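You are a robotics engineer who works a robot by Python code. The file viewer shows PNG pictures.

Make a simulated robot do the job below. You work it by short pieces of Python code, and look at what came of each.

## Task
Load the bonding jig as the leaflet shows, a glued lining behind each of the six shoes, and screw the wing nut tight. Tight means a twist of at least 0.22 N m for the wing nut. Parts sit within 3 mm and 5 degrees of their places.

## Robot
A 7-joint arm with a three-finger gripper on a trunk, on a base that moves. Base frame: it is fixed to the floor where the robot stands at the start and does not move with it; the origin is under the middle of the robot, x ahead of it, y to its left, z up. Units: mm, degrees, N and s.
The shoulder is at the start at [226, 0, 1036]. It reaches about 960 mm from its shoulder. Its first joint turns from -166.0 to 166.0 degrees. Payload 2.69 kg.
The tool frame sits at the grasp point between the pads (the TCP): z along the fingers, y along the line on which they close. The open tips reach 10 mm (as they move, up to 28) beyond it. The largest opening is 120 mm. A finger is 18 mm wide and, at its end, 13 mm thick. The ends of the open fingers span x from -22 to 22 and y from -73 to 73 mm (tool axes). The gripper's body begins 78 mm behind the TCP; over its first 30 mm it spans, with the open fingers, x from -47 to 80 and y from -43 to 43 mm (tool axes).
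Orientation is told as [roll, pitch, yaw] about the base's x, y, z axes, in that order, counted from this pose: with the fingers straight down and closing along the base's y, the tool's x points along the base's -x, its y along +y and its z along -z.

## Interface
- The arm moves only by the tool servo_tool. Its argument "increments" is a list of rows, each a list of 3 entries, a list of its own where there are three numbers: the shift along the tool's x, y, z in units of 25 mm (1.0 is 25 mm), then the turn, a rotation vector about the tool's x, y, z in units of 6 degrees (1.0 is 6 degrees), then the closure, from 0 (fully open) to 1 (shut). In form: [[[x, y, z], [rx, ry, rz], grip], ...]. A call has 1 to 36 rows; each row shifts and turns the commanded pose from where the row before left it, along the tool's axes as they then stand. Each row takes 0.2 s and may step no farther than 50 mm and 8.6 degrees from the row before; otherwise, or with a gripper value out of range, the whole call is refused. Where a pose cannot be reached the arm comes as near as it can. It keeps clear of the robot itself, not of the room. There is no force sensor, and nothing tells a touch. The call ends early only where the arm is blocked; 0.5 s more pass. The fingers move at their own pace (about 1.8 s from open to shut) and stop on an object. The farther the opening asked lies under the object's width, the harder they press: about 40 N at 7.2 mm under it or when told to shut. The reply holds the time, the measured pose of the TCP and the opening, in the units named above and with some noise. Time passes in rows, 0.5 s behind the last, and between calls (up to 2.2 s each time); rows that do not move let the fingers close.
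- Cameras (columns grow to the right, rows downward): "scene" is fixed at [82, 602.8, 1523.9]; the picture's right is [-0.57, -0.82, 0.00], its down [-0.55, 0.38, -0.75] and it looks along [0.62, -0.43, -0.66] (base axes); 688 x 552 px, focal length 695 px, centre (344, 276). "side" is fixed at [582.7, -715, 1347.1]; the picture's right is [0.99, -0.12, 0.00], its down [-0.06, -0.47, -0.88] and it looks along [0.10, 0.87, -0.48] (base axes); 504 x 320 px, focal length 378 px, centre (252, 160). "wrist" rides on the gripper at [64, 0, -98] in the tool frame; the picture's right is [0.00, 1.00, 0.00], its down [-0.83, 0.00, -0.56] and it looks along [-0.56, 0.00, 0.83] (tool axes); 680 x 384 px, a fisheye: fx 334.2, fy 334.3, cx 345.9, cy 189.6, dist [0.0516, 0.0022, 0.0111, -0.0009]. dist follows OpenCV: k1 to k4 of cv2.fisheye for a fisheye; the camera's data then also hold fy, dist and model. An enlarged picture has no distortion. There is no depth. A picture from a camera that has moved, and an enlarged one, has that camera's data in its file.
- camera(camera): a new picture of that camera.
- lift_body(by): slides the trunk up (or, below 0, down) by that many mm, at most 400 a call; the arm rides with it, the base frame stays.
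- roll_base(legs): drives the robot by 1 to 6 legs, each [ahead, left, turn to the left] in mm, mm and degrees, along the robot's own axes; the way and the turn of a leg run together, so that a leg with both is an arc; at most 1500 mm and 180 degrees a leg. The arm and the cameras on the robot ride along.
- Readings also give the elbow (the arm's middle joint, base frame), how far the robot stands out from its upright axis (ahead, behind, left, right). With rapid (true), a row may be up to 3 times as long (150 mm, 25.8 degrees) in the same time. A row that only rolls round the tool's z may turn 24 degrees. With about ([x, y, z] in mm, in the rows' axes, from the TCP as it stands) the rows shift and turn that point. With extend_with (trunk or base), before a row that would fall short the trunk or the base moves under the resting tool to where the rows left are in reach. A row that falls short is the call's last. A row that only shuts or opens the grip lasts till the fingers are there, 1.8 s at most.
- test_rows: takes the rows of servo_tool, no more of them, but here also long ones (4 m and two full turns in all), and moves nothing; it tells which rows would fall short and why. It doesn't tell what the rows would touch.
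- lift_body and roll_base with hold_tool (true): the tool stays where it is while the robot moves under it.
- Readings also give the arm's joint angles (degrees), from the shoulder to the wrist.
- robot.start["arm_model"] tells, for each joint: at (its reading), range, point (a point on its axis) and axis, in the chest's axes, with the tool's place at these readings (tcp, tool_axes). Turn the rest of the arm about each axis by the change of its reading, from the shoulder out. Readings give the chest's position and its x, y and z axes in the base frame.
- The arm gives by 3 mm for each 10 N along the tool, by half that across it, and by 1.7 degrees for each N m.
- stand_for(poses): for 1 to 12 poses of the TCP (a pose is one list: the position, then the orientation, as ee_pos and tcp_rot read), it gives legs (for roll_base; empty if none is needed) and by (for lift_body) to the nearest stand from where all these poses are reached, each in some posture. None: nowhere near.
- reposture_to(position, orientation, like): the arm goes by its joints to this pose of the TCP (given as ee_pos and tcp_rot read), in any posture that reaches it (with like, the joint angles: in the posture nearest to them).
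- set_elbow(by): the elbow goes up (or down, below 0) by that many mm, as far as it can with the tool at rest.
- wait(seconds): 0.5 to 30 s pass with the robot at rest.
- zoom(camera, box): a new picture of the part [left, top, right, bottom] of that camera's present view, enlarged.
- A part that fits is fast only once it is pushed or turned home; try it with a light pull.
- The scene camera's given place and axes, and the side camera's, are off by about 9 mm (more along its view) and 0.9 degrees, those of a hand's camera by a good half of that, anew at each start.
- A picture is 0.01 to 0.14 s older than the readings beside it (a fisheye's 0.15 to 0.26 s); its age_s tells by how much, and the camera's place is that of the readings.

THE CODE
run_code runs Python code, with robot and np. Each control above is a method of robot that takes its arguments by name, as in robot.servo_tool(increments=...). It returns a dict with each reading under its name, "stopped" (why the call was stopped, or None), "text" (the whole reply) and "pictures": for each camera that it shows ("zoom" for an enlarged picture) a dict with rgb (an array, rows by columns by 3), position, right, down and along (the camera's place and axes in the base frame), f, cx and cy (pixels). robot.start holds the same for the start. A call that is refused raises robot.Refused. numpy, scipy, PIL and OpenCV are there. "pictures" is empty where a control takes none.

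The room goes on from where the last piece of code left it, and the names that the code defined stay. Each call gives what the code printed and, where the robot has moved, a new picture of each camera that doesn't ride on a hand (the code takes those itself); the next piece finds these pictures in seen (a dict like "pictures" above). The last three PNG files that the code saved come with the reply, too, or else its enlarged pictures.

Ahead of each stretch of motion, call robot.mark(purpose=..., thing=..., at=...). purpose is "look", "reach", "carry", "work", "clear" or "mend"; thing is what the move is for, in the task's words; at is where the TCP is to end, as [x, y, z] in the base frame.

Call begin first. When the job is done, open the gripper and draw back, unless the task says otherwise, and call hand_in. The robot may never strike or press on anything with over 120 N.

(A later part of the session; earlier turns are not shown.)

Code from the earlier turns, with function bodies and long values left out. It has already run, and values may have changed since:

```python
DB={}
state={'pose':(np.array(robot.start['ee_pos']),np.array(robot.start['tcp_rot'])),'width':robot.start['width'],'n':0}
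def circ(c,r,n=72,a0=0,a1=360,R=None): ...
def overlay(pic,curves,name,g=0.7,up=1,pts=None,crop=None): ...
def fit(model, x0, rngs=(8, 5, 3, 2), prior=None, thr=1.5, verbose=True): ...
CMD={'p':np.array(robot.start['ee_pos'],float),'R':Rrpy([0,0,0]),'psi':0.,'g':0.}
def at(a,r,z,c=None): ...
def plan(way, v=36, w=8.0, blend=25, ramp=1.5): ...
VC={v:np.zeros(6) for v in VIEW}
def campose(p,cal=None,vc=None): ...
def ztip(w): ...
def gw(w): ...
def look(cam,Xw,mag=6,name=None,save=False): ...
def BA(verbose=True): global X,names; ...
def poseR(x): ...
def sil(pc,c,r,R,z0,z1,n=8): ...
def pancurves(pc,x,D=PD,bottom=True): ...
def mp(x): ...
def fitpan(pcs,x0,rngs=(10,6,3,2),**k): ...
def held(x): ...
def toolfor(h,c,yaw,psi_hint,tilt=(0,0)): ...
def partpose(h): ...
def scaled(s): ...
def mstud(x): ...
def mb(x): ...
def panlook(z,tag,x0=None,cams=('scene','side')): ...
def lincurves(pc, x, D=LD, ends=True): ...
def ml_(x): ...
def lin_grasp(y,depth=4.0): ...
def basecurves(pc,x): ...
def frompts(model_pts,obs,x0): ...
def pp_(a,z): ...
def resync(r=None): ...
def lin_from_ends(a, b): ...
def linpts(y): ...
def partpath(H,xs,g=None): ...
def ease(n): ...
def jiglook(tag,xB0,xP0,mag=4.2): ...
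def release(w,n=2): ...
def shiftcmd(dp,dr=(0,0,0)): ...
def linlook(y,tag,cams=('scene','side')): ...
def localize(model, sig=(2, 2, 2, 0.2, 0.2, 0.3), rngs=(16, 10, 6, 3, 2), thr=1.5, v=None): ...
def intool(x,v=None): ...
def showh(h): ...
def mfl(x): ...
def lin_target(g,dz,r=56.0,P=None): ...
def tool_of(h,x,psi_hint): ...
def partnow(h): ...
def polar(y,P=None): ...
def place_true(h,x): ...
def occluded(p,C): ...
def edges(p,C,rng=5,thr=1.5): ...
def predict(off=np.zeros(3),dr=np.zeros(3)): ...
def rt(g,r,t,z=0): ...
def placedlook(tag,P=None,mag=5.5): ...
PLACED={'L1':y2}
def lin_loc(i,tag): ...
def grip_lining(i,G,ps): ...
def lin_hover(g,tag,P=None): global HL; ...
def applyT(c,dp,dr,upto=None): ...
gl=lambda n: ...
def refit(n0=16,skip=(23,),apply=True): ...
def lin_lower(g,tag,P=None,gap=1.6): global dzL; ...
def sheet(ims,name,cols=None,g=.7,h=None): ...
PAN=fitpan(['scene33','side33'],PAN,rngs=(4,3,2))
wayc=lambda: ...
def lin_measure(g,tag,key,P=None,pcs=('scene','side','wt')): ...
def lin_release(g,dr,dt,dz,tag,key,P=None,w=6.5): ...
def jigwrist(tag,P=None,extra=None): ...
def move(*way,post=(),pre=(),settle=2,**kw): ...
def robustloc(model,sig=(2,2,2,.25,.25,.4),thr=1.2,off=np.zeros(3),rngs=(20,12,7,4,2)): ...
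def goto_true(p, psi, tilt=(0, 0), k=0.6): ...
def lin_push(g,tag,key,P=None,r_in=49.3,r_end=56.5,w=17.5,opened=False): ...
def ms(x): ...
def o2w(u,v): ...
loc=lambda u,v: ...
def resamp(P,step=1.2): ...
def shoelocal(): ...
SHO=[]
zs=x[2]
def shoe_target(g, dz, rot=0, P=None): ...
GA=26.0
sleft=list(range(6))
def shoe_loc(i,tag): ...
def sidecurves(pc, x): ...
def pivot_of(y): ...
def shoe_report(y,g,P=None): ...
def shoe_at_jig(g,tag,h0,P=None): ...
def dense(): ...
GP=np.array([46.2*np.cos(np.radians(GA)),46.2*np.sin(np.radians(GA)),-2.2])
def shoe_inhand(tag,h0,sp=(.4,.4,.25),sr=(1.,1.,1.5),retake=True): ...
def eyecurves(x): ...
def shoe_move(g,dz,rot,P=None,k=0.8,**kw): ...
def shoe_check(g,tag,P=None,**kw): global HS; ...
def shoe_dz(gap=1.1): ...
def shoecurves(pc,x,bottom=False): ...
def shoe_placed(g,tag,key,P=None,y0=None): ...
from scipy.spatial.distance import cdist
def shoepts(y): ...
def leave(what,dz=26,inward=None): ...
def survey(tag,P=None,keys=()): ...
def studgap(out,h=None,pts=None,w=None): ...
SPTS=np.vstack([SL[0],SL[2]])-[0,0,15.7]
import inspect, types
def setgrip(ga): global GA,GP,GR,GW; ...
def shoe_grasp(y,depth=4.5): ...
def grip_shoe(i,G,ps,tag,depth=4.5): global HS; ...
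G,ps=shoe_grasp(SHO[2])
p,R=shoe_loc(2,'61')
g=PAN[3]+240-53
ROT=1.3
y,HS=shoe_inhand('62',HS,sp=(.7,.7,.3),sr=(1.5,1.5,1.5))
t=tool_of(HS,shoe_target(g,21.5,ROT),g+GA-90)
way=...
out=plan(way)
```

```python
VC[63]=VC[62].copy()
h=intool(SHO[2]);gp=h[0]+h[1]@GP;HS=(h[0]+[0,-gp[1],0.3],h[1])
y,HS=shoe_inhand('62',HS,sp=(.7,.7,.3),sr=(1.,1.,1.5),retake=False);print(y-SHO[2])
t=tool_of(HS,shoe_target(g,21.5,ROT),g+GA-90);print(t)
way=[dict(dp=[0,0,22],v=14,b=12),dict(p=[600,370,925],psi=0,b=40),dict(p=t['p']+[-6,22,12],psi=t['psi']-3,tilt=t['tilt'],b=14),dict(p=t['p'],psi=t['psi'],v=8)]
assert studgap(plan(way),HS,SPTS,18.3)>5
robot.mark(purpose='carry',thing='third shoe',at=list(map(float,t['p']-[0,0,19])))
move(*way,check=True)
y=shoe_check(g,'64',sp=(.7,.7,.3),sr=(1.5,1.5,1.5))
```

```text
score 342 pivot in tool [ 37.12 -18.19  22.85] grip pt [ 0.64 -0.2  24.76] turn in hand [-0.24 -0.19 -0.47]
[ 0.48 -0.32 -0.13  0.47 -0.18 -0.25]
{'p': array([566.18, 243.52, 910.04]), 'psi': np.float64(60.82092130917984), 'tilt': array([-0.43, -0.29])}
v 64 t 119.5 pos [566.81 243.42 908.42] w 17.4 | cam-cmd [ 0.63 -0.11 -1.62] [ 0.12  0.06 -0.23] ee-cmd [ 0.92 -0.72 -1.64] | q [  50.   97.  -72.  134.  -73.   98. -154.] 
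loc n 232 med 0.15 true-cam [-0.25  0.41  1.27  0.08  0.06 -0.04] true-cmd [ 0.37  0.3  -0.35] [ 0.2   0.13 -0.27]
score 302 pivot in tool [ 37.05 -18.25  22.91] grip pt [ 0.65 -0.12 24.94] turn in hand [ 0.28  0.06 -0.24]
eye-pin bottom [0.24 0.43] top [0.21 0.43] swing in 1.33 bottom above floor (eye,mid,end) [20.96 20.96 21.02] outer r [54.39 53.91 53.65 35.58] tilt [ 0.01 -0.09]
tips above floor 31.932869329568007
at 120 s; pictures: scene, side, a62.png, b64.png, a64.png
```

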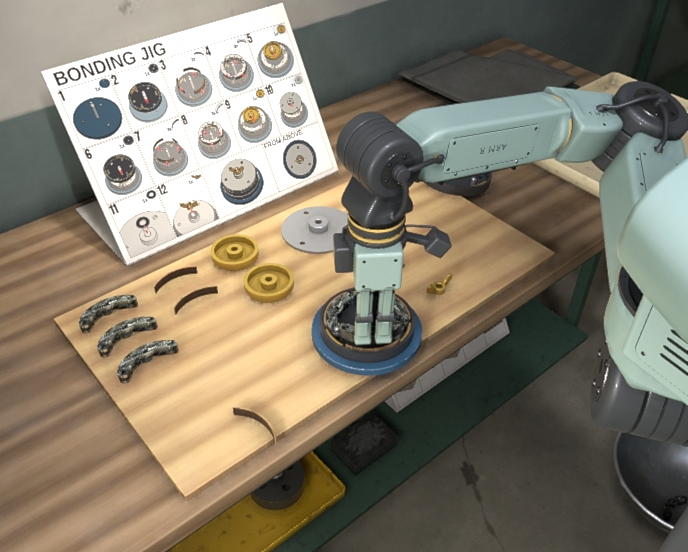

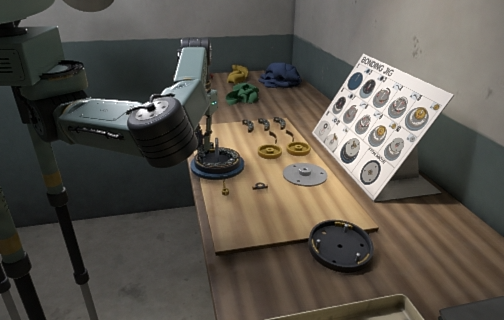

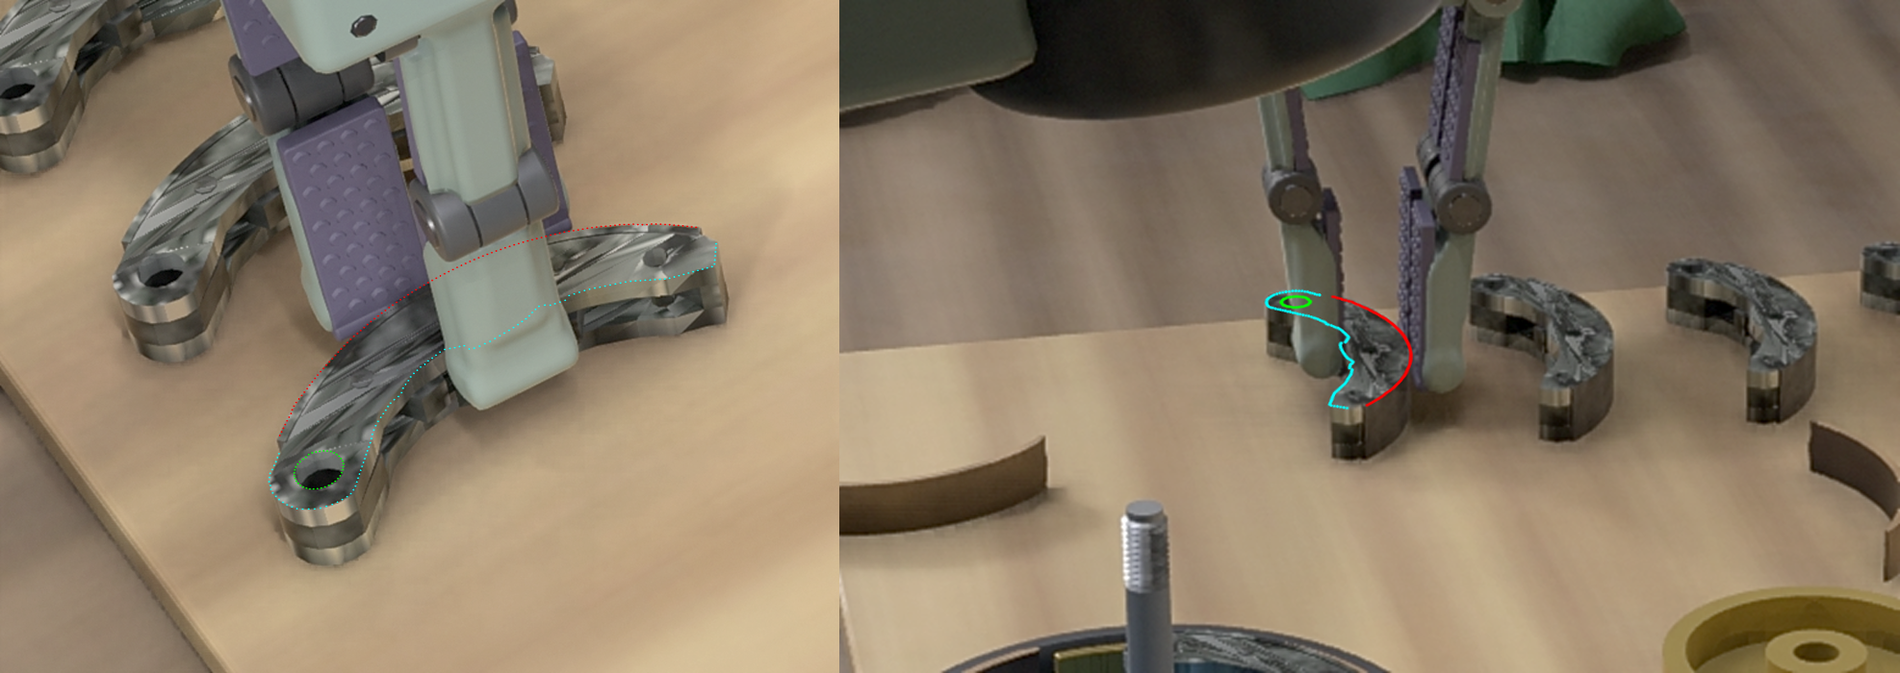

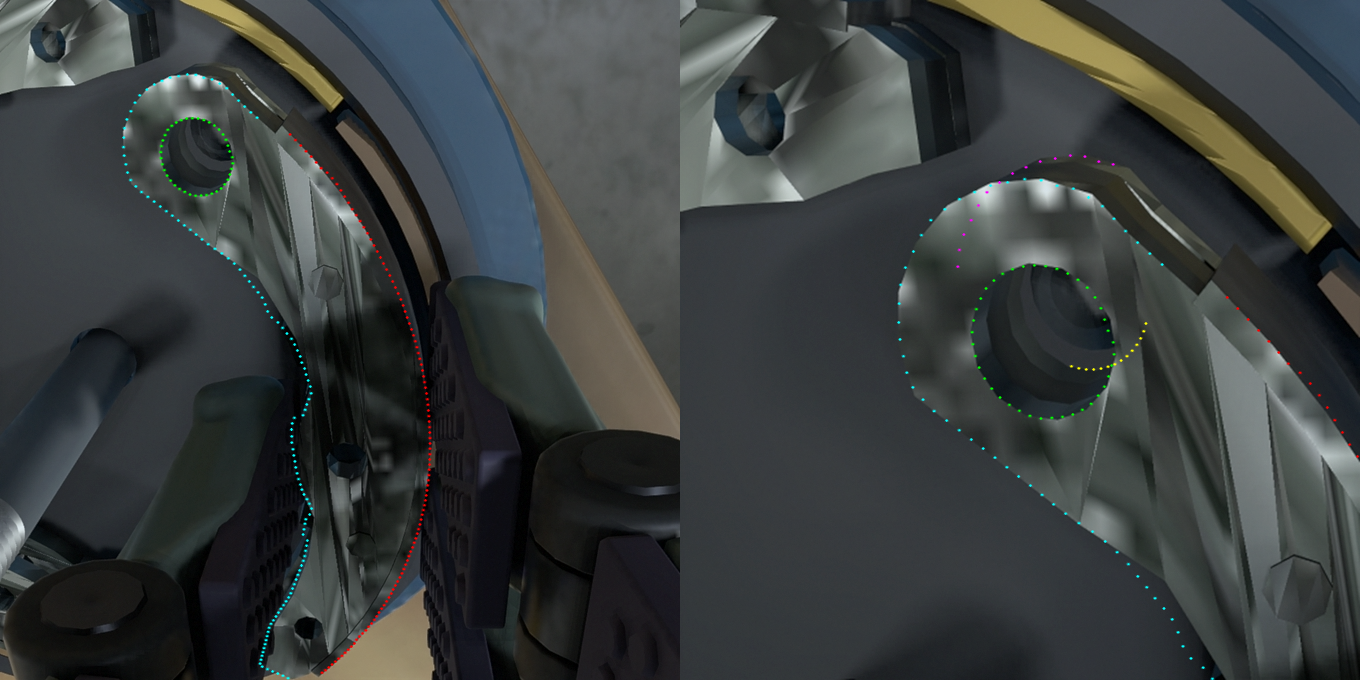

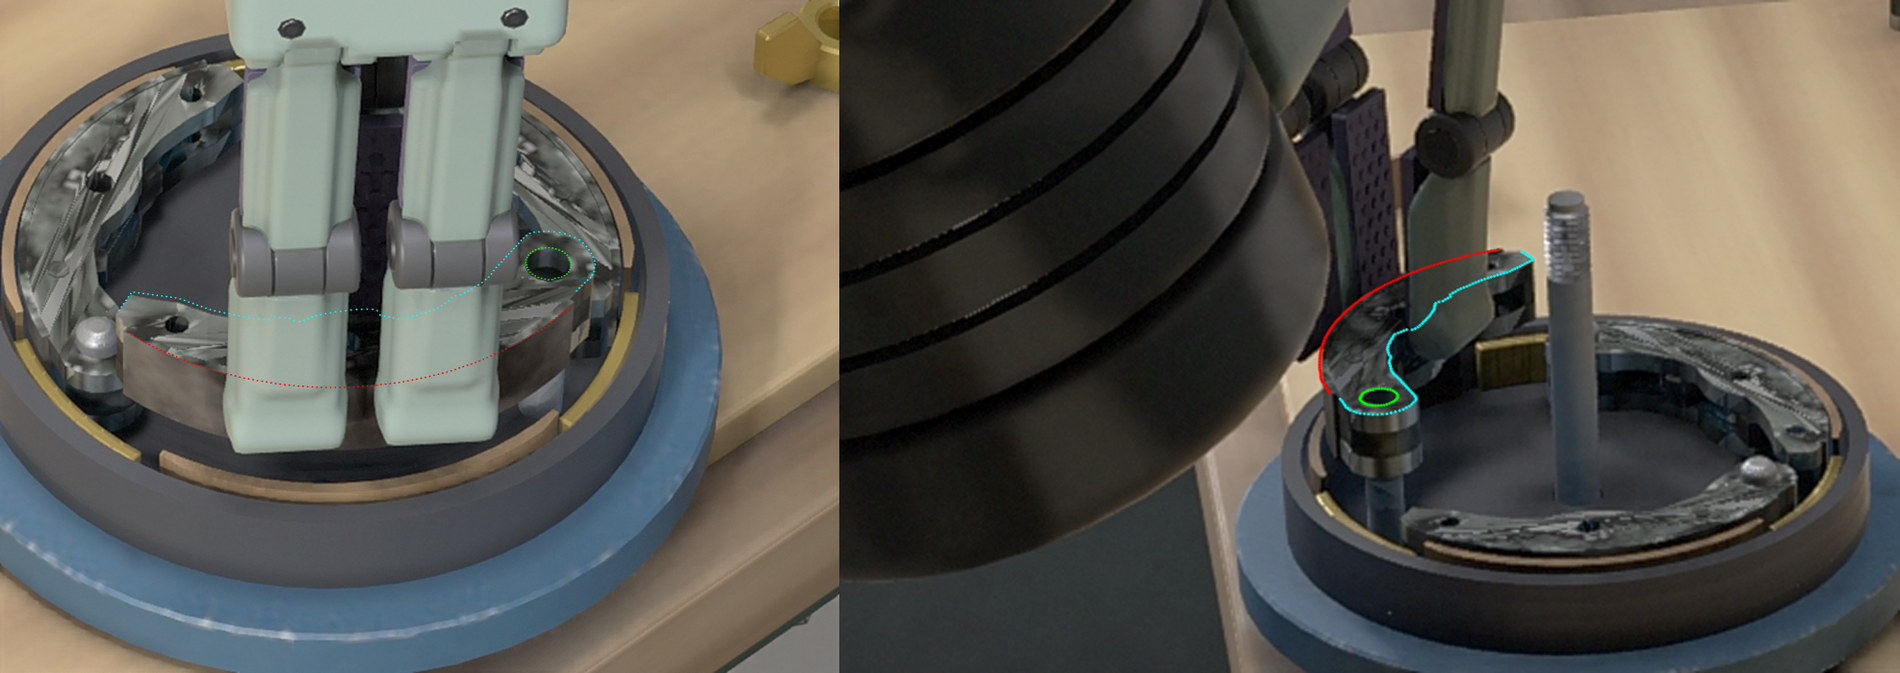

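```python
move(dict(dp=[-0.2,-0.35,-1],v=1.5,b=.2),dict(dp=[0,0,-5.5],v=2.5))
y=shoe_check(g,'65')
print('gap to neighbours',cdist(shoepts(y),shoepts(PLACED['S1'])).min(),cdist(shoepts(y),shoepts(PLACED['S2'])).min())
```

```text
v 65 t 121.0 pos [567.4  243.17 902.85] w 17.4 | cam-cmd [ 1.42 -0.   -0.69] [ 0.13  0.04 -0.18] ee-cmd [1.92 0.63 0.36] | q [  50.   96.  -73.  135.  -74.   98. -154.] 
loc n 235 med 0.16 true-cam [-0.65  0.72  0.85 -0.03  0.06 -0.19] true-cmd [0.77 0.72 0.16] [ 0.1   0.1  -0.36]
score 326 pivot in tool [ 37.04 -18.31  22.7 ] grip pt [ 0.65 -0.17 24.86] turn in hand [ 0.02  0.19 -0.02]
eye-pin bottom [0.43 0.36] top [0.42 0.44] swing in 1.4 bottom above floor (eye,mid,end) [15.25 15.04 14.95] outer r [54.17 53.69 53.52 35.36] tilt [-0.27 -0.04]
tips above floor 25.942642455361238
gap to neighbours 1.7154366092540179 5.225874556591287
at 121 s; pictures: scene, side, b65.png, a65.png
```

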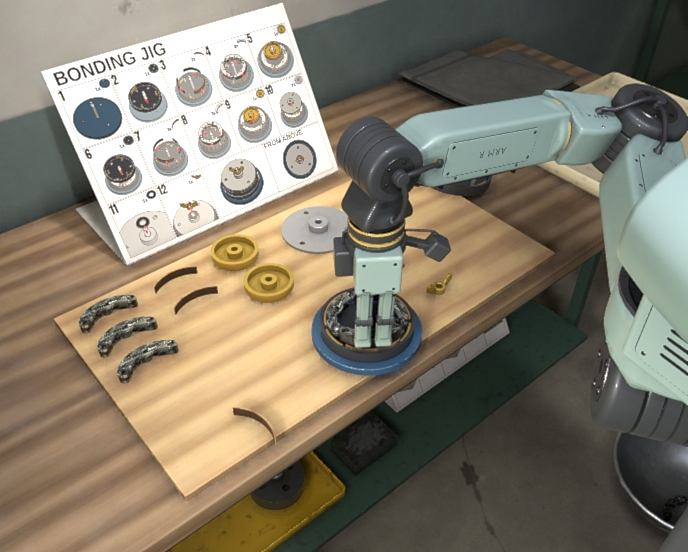

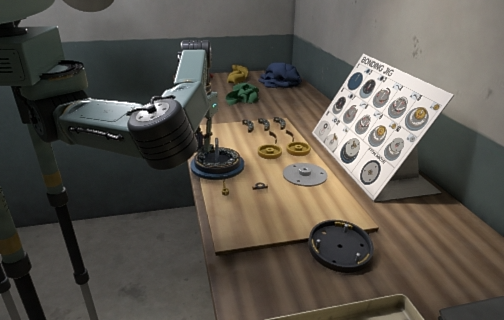

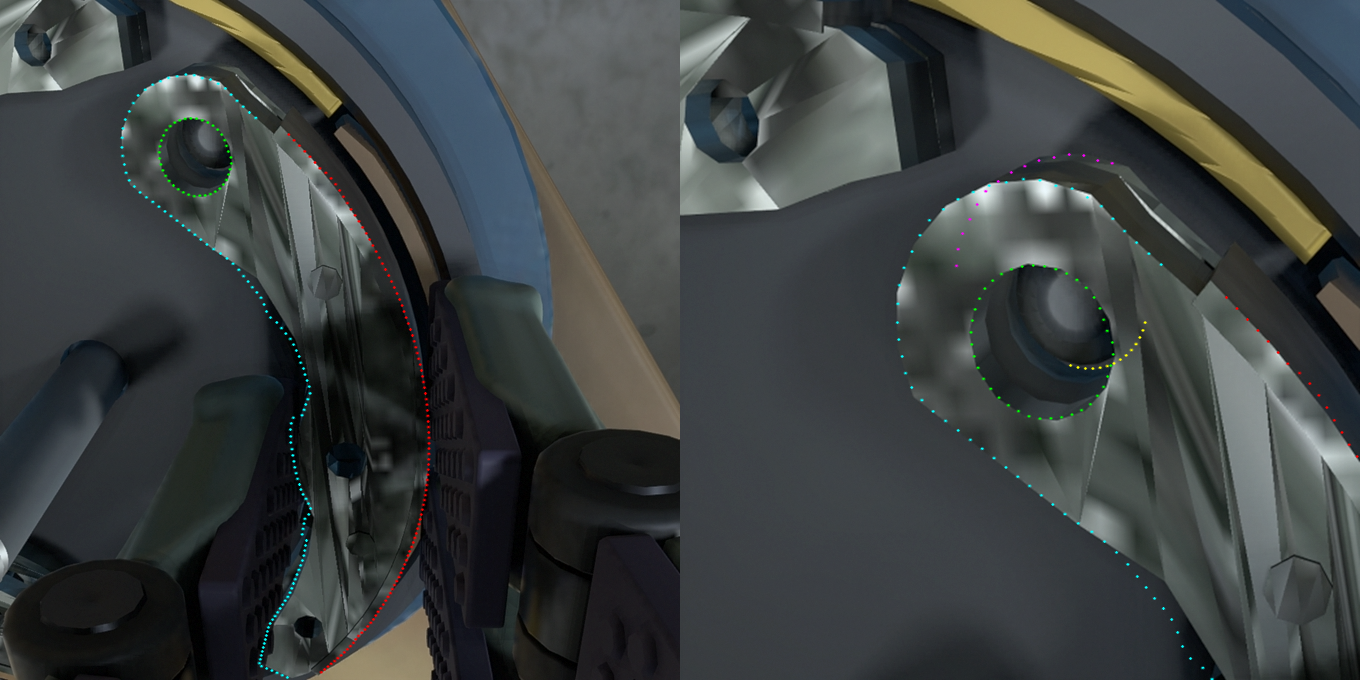

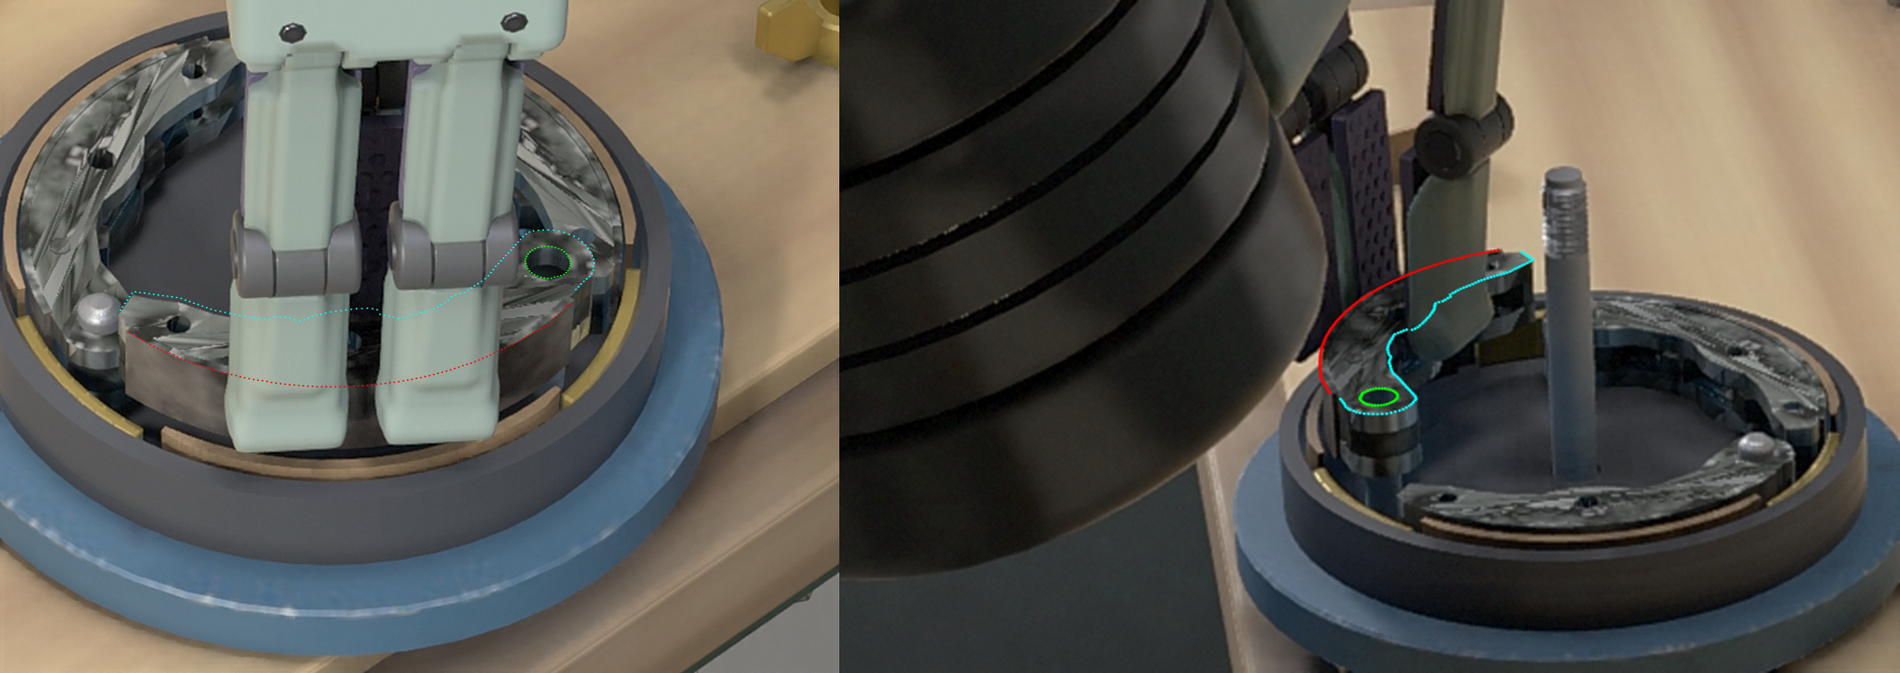

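```python
dz=shoe_dz(1.0);print(dz)
move(shoe_move(g,dz+0.6,1.0,k=1,v=3.5,b=0.5),shoe_move(g,dz,-1.0,k=1,v=1.5),w=2.5)
y=shoe_check(g,'66')
```

```text
4.228538821746991
v 66 t 122.7 pos [565.32 242.93 893.15] w 17.4 | cam-cmd [1.47 0.24 0.44] [-0.1   0.05  0.05] ee-cmd [ 1.85  0.41 -0.51] | q [  50.   95.  -74.  136.  -75.   97. -156.] 
loc n 196 med 0.13 true-cam [-0.48  0.32  0.19  0.09  0.   -0.02] true-cmd [0.99 0.56 0.63] [-0.01  0.05  0.03]
score 301 pivot in tool [ 37.03 -18.33  22.7 ] grip pt [ 0.65 -0.17 24.9 ] turn in hand [-0.16  0.14 -0.03]
eye-pin bottom [ 0.51 -0.25] top [ 0.55 -0.2 ] swing in -1.42 bottom above floor (eye,mid,end) [4.78 4.67 4.5 ] outer r [54.74 55.08 55.14 36.75] tilt [-0.17  0.16]
tips above floor 15.585822125320874
at 123 s; pictures: scene, side, b66.png, a66.png
```

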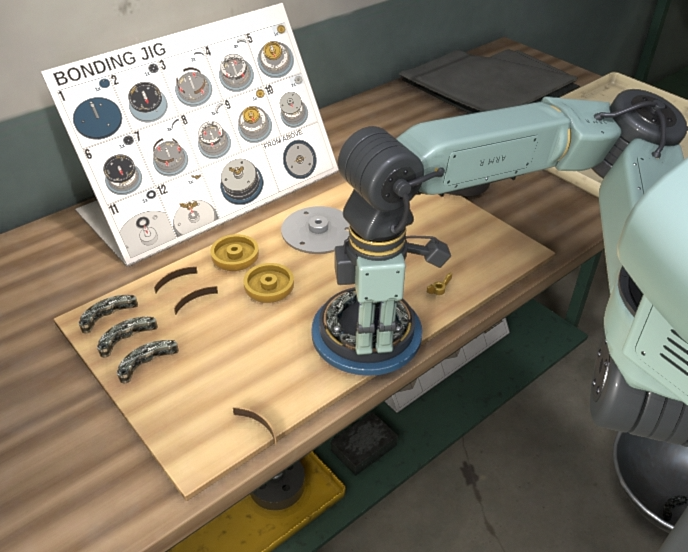

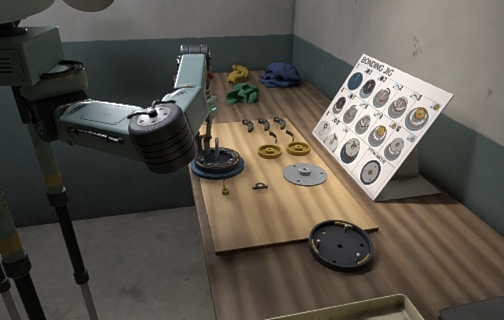

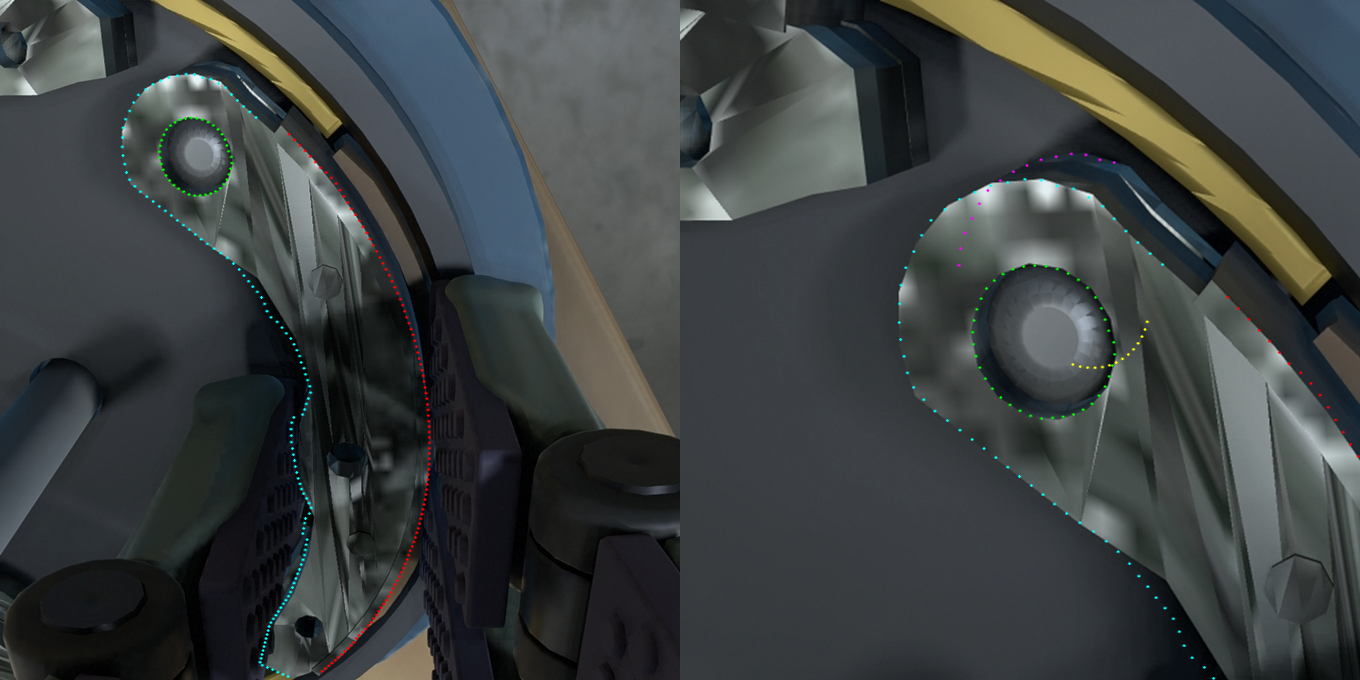

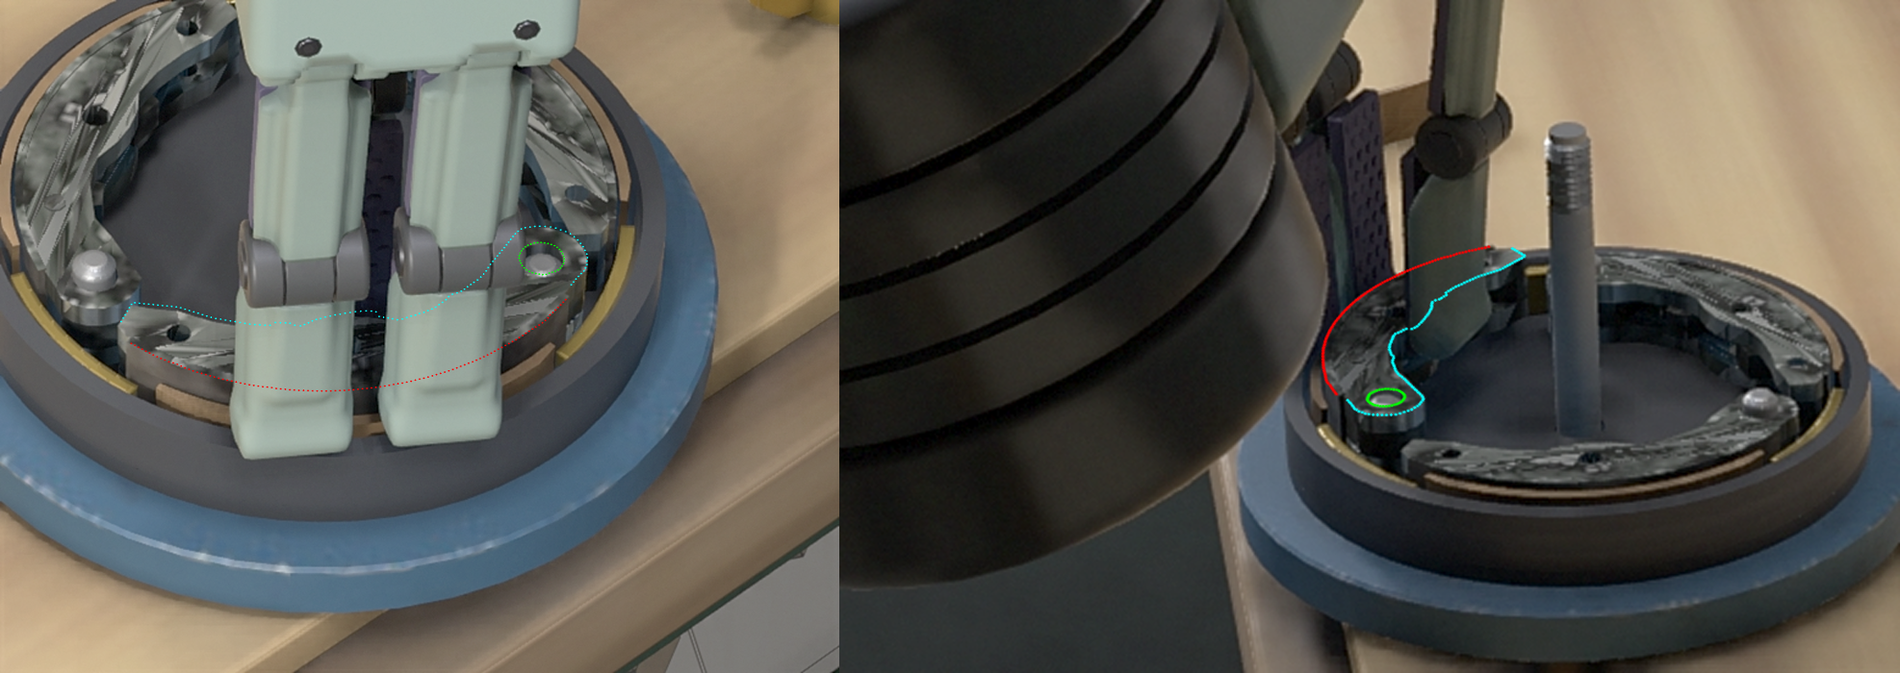

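```python
robot.mark(purpose='clear',thing='third shoe',at=list(map(float,CMD['p'])))
release(24)
y=shoe_placed(g,'67','S3')
look('scene',[764,286.3,842],6,'sc_c1');look('side',[764,286.3,842],6,'sd_c1')
print([k for k in DB if 'con' in k or 'c1' in k or 'c2' in k or 'leaf' in k or 'lf' in k])
sheet(['sc_c1','sd_c1'],'c67.png',h=700)
```

```text
v 67 t 123.5 pos [565.13 242.64 893.06] w 23.4 | cam-cmd [ 1.28 -0.05  0.35] [-0.09  0.05  0.04] ee-cmd [ 1.55  0.11 -0.71] | q [  50.   95.  -74.  136.  -75.   97. -156.] 
loc n 210 med 0.16 true-cam [-0.5   0.48  0.21  0.05  0.01 -0.2 ] true-cmd [0.78 0.43 0.56] [-0.04  0.05 -0.15]
score 231
eye-pin bottom [-0.02 -0.09] top [ 0.04 -0.24] swing in -0.54 bottom above floor (eye,mid,end) [0.08 0.54 0.63] outer r [55.07 54.96 54.62 36.63] tilt [0.55 0.24]
['sc_cones', 'sc2_f', 'sc10', 'sc10b', 'sc10c', 'sc11', 'sc11b', 'sc12', 'sc13', 'sc14', 'sc15', 'sc17', 'sc_c1', 'sd_c1']
at 124 s; pictures: scene, side, a67.png, c67.png
```

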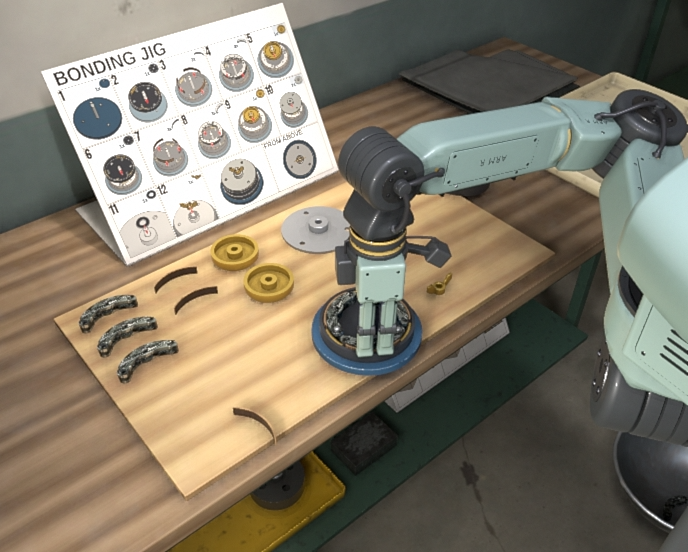

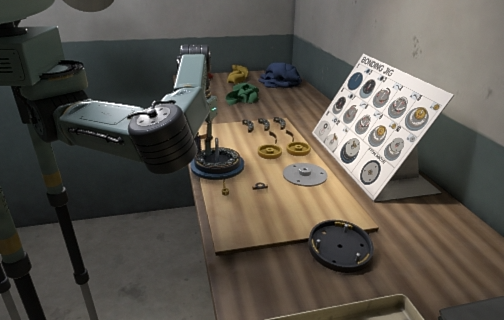

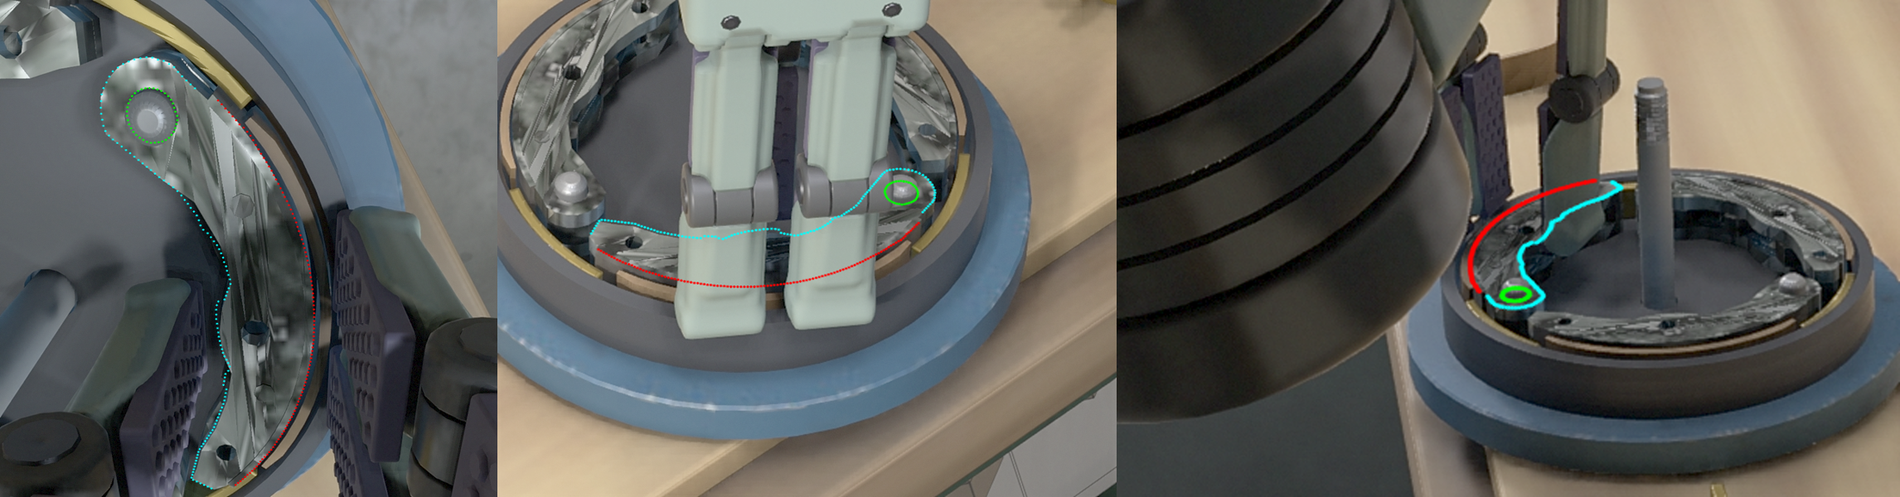

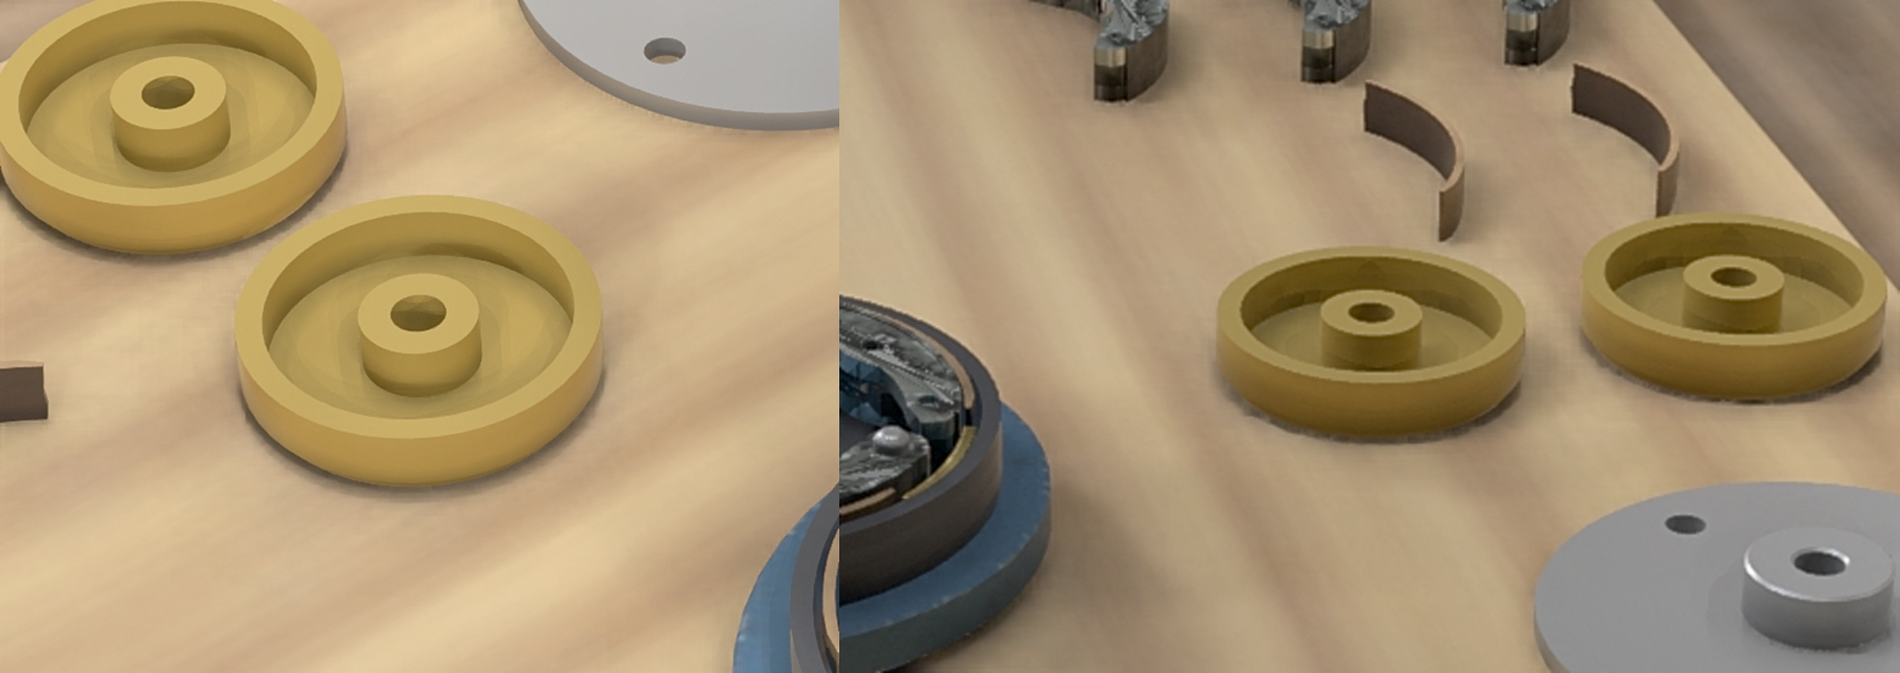

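```python
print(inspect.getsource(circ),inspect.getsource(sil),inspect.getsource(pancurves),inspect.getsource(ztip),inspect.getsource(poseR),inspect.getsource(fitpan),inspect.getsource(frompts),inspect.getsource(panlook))
look('scene',[853.5,296.1,842],6,'sc_c2');look('side',[853.5,296.1,842],6,'sd_c2')
CD=dict(Ro=36.3,Ri=31,Rh=12,rc=5.5,dh=0.,fl=11.,h=15.5)
def conecurves(pc,x,D=None,floor=True):
    D=D or CD;R=poseR(x);c=np.array(x[:3]);z=R[:,2]
    L=[circ(c,D['Ro'],72,R=R),circ(c,D['Ri'],64,R=R),circ(c+z*D['dh'],D['Rh'],36,R=R),circ(c+z*D['dh'],D['rc'],24,R=R)]
    if floor:
        o=campose(DB[pc])[0];d=R.T@(o-c);a=np.degrees(np.arctan2(d[1],d[0]))
        L+=[circ(c-z*D['fl'],D['Ri'],24,a+140,a+220,R=R),circ(c-z*D['fl'],D['Rh'],14,a-60,a+60,R=R)]
    return [(pc,C) for C in L]
def mc(x):
    D=dict(CD,Ro=x[6],Ri=x[7],Rh=x[8],rc=x[9],dh=x[10],fl=x[11])
    return sum([conecurves(pc,[*x[:3],0,0,0],D) for pc in ('sc_c1','sd_c1')]+[conecurves(pc,[*x[3:6],0,0,0],D) for pc in ('sc_c2','sd_c2')],[])
x=fit(mc,[764,286.3,848.5,853.5,296.1,848.5,36.3,31,12,5.5,0,11],rngs=(8,5,3,2))
CD.update(Ro=x[6],Ri=x[7],Rh=x[8],rc=x[9],dh=x[10],fl=x[11]);CON=[np.r_[x[:3],0,0,0],np.r_[x[3:6],0,0,0]]
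sheet([overlay(pc,[C for q,C in conecurves(pc,CON[0])],None,up=2) for pc in ('sc_c1','sd_c1')],'c67.png',h=700)
```

```text
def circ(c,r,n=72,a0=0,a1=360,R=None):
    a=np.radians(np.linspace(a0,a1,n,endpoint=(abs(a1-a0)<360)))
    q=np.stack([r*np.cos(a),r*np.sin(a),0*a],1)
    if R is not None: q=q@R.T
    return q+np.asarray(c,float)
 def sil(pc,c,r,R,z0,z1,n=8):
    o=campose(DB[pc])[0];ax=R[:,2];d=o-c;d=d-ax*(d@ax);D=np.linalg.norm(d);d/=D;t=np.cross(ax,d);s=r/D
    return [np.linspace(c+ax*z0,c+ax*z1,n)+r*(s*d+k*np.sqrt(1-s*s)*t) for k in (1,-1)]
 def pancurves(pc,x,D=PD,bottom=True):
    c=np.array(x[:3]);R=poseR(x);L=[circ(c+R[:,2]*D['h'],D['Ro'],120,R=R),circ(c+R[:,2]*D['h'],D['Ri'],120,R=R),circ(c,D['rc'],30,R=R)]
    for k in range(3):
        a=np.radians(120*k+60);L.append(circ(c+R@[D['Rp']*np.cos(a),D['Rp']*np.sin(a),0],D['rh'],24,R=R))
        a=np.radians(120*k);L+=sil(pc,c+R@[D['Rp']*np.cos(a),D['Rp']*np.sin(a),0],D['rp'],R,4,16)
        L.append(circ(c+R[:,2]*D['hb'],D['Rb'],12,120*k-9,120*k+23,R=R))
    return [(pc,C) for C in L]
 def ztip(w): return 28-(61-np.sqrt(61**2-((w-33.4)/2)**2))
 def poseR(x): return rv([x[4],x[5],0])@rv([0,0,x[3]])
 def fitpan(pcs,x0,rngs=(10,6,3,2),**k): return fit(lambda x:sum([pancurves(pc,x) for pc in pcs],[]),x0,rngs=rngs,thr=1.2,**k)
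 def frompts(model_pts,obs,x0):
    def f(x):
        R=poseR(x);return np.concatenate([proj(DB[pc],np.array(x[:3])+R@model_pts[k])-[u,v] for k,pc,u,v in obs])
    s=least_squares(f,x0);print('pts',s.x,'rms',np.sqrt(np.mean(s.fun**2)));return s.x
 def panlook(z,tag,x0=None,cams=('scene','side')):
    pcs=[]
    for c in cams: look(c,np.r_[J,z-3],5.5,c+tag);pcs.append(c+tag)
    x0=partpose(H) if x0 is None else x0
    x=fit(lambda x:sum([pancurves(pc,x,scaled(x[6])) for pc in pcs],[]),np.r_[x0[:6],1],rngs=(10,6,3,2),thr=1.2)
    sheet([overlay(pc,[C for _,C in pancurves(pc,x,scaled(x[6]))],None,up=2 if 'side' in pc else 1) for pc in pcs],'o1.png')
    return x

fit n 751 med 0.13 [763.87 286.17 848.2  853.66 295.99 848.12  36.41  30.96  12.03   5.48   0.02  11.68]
at 124 s; pictures: c67.png
```

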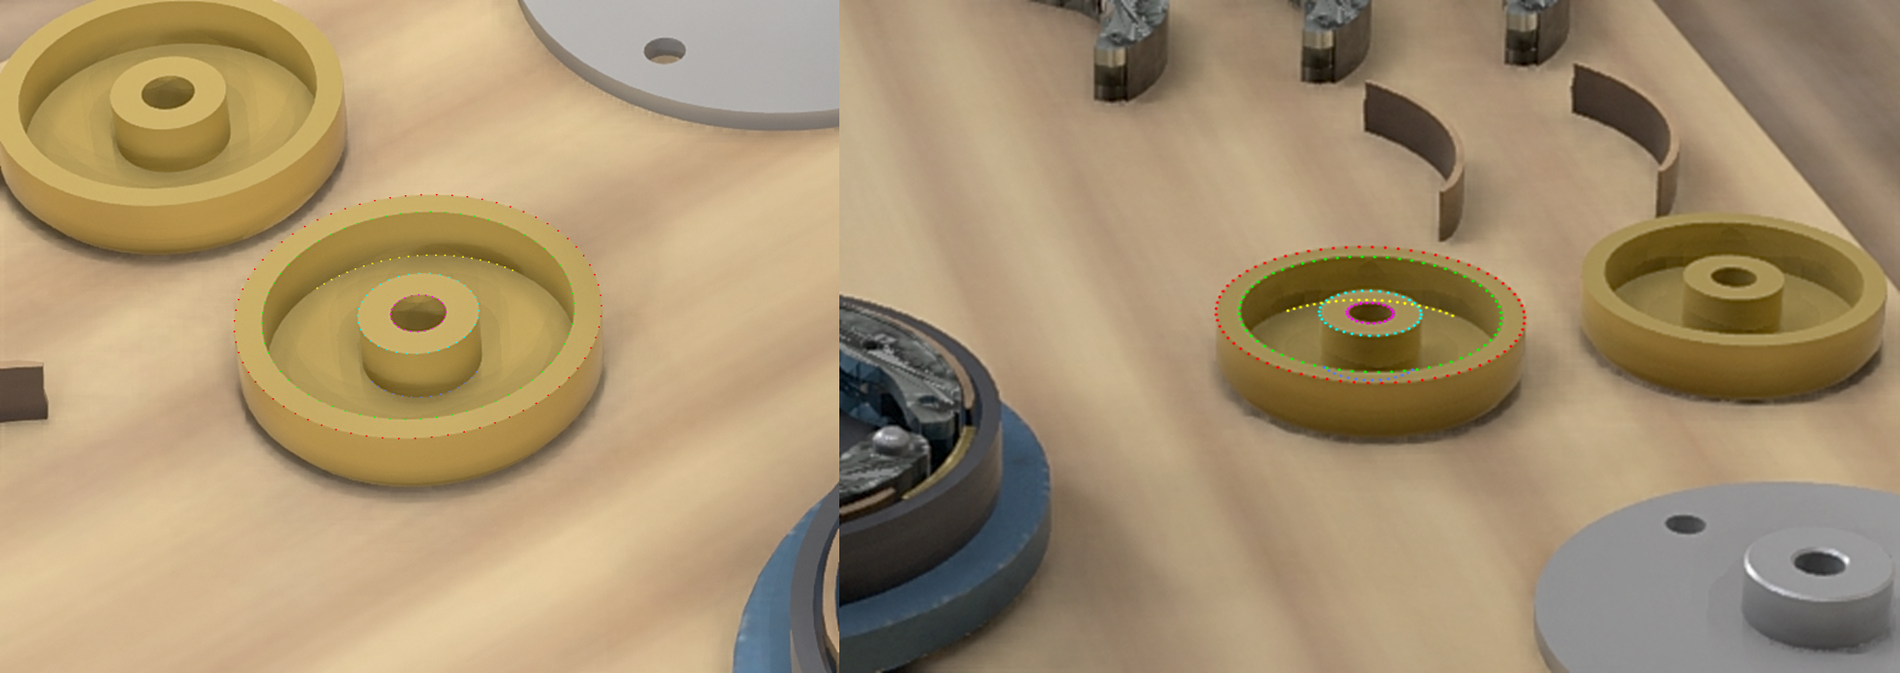

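```python
def cone_loc(i,tag):
    look('wrist',CON[i][:3],2.6,'wc'+tag)
    p,R=robustloc(lambda:conecurves('wc'+tag,CON[i]),sig=(2,2,2,.1,.1,.2),thr=1.2)
    sheet([overlay('wc'+tag,[C for q,C in conecurves('wc'+tag,CON[i])],None,g=1)],f'b{tag}.png');return p,R
G=CON[0][:3]+[0,0,ztip(72.6)-4.6];ps=-20
way=[dict(dp=[0,0,24],v=12,b=8),dict(p=[566,250,945],v=20,b=15),dict(p=[640,285,958],psi=30,g=gw(84),b=30),dict(p=G+[-8,0,48],psi=ps,tilt=(0,0),b=22),dict(p=G+[0,0,12],v=20,b=4),dict(p=G,v=8)]
out=plan(way);print(len(out),studgap(out));print(np.array([np.r_[k[:4],120*(1-g_)] for k,g_ in out]).round(0))
```

```text
19 1.401338294832108
[[564. 243. 897.  63.  24.]
 [564. 243. 907.  63.  24.]
 [564. 244. 920.  63.  24.]
 [567. 249. 938.  63.  24.]
 [582. 257. 948.  56.  84.]
 [599. 266. 951.  49.  84.]
 [616. 273. 954.  41.  84.]
 [633. 280. 955.  33.  84.]
 [650. 284. 953.  26.  84.]
 [668. 285. 948.  18.  84.]
 [685. 285. 942.  11.  84.]
 [703. 286. 935.   3.  84.]
 [720. 286. 929.  -5.  84.]
 [738. 286. 923. -12.  84.]
 [755. 286. 910. -19.  84.]
 [761. 286. 892. -20.  84.]
 [764. 286. 878. -20.  84.]
 [764. 286. 871. -20.  84.]
 [764. 286. 868. -20.  84.]]
at 124 s; pictures: none, as the robot has not moved
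```

```python
way=[dict(dp=[0,0,24],v=12,b=8),dict(p=[570,262,955],v=24,b=18),dict(p=[650,292,962],psi=28,g=gw(84),b=30),dict(p=G+[-8,0,48],psi=ps,tilt=(0,0),b=22),dict(p=G+[0,0,12],v=20,b=4),dict(p=G,v=8)]
out=plan(way);print(len(out),studgap(out));assert studgap(out)>8
robot.mark(purpose='reach',thing='first cone',at=list(map(float,G)))
move(*way,check=True)
p,R=cone_loc(0,'68');print(p-G)
survey('68',keys=[('S1',32.6),('S2',-87.4),('S3',152.6)])
```

```text
19 8.833861997778804
v 68 t 127.8 pos [766.01 285.85 868.08] w 83.9 | cam-cmd [ 2.14 -0.32 -0.28] [-0.16 -0.02  0.1 ] ee-cmd [1.13 0.23 1.84] | q [ 33. 102. -91.  97. -78.  88. -97.] 
loc n 181 med 0.12 true-cam [-1.16  0.18 -0.35 -0.04  0.01 -0.  ] true-cmd [ 0.99 -0.14 -0.64] [-0.2  -0.01  0.1 ]
[ 0.99 -0.14 -0.64]
S1 206 eye-pin bottom [1.41 1.4 ] top [-0.12  0.07] swing in -1.98 bottom above floor (eye,mid,end) [ 0.08  2.93 -0.34] outer r [55.28 55.78 55.87 37.61] tilt [ 4.86 -5.58]
S2 239 eye-pin bottom [-0.08 -0.12] top [ 0.04 -0.09] swing in -2.55 bottom above floor (eye,mid,end) [0.8  1.13 1.43] outer r [55.57 56.47 56.54 38.15] tilt [-0.11  0.46]
S3 231 eye-pin bottom [-0.55  0.53] top [0.01 0.18] swing in -0.64 bottom above floor (eye,mid,end) [-0.28  0.96  0.24] outer r [55.03 55.22 55.09 36.9 ] tilt [1.27 2.03]
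at 128 s; pictures: scene, side, b68.png, a68.png
```

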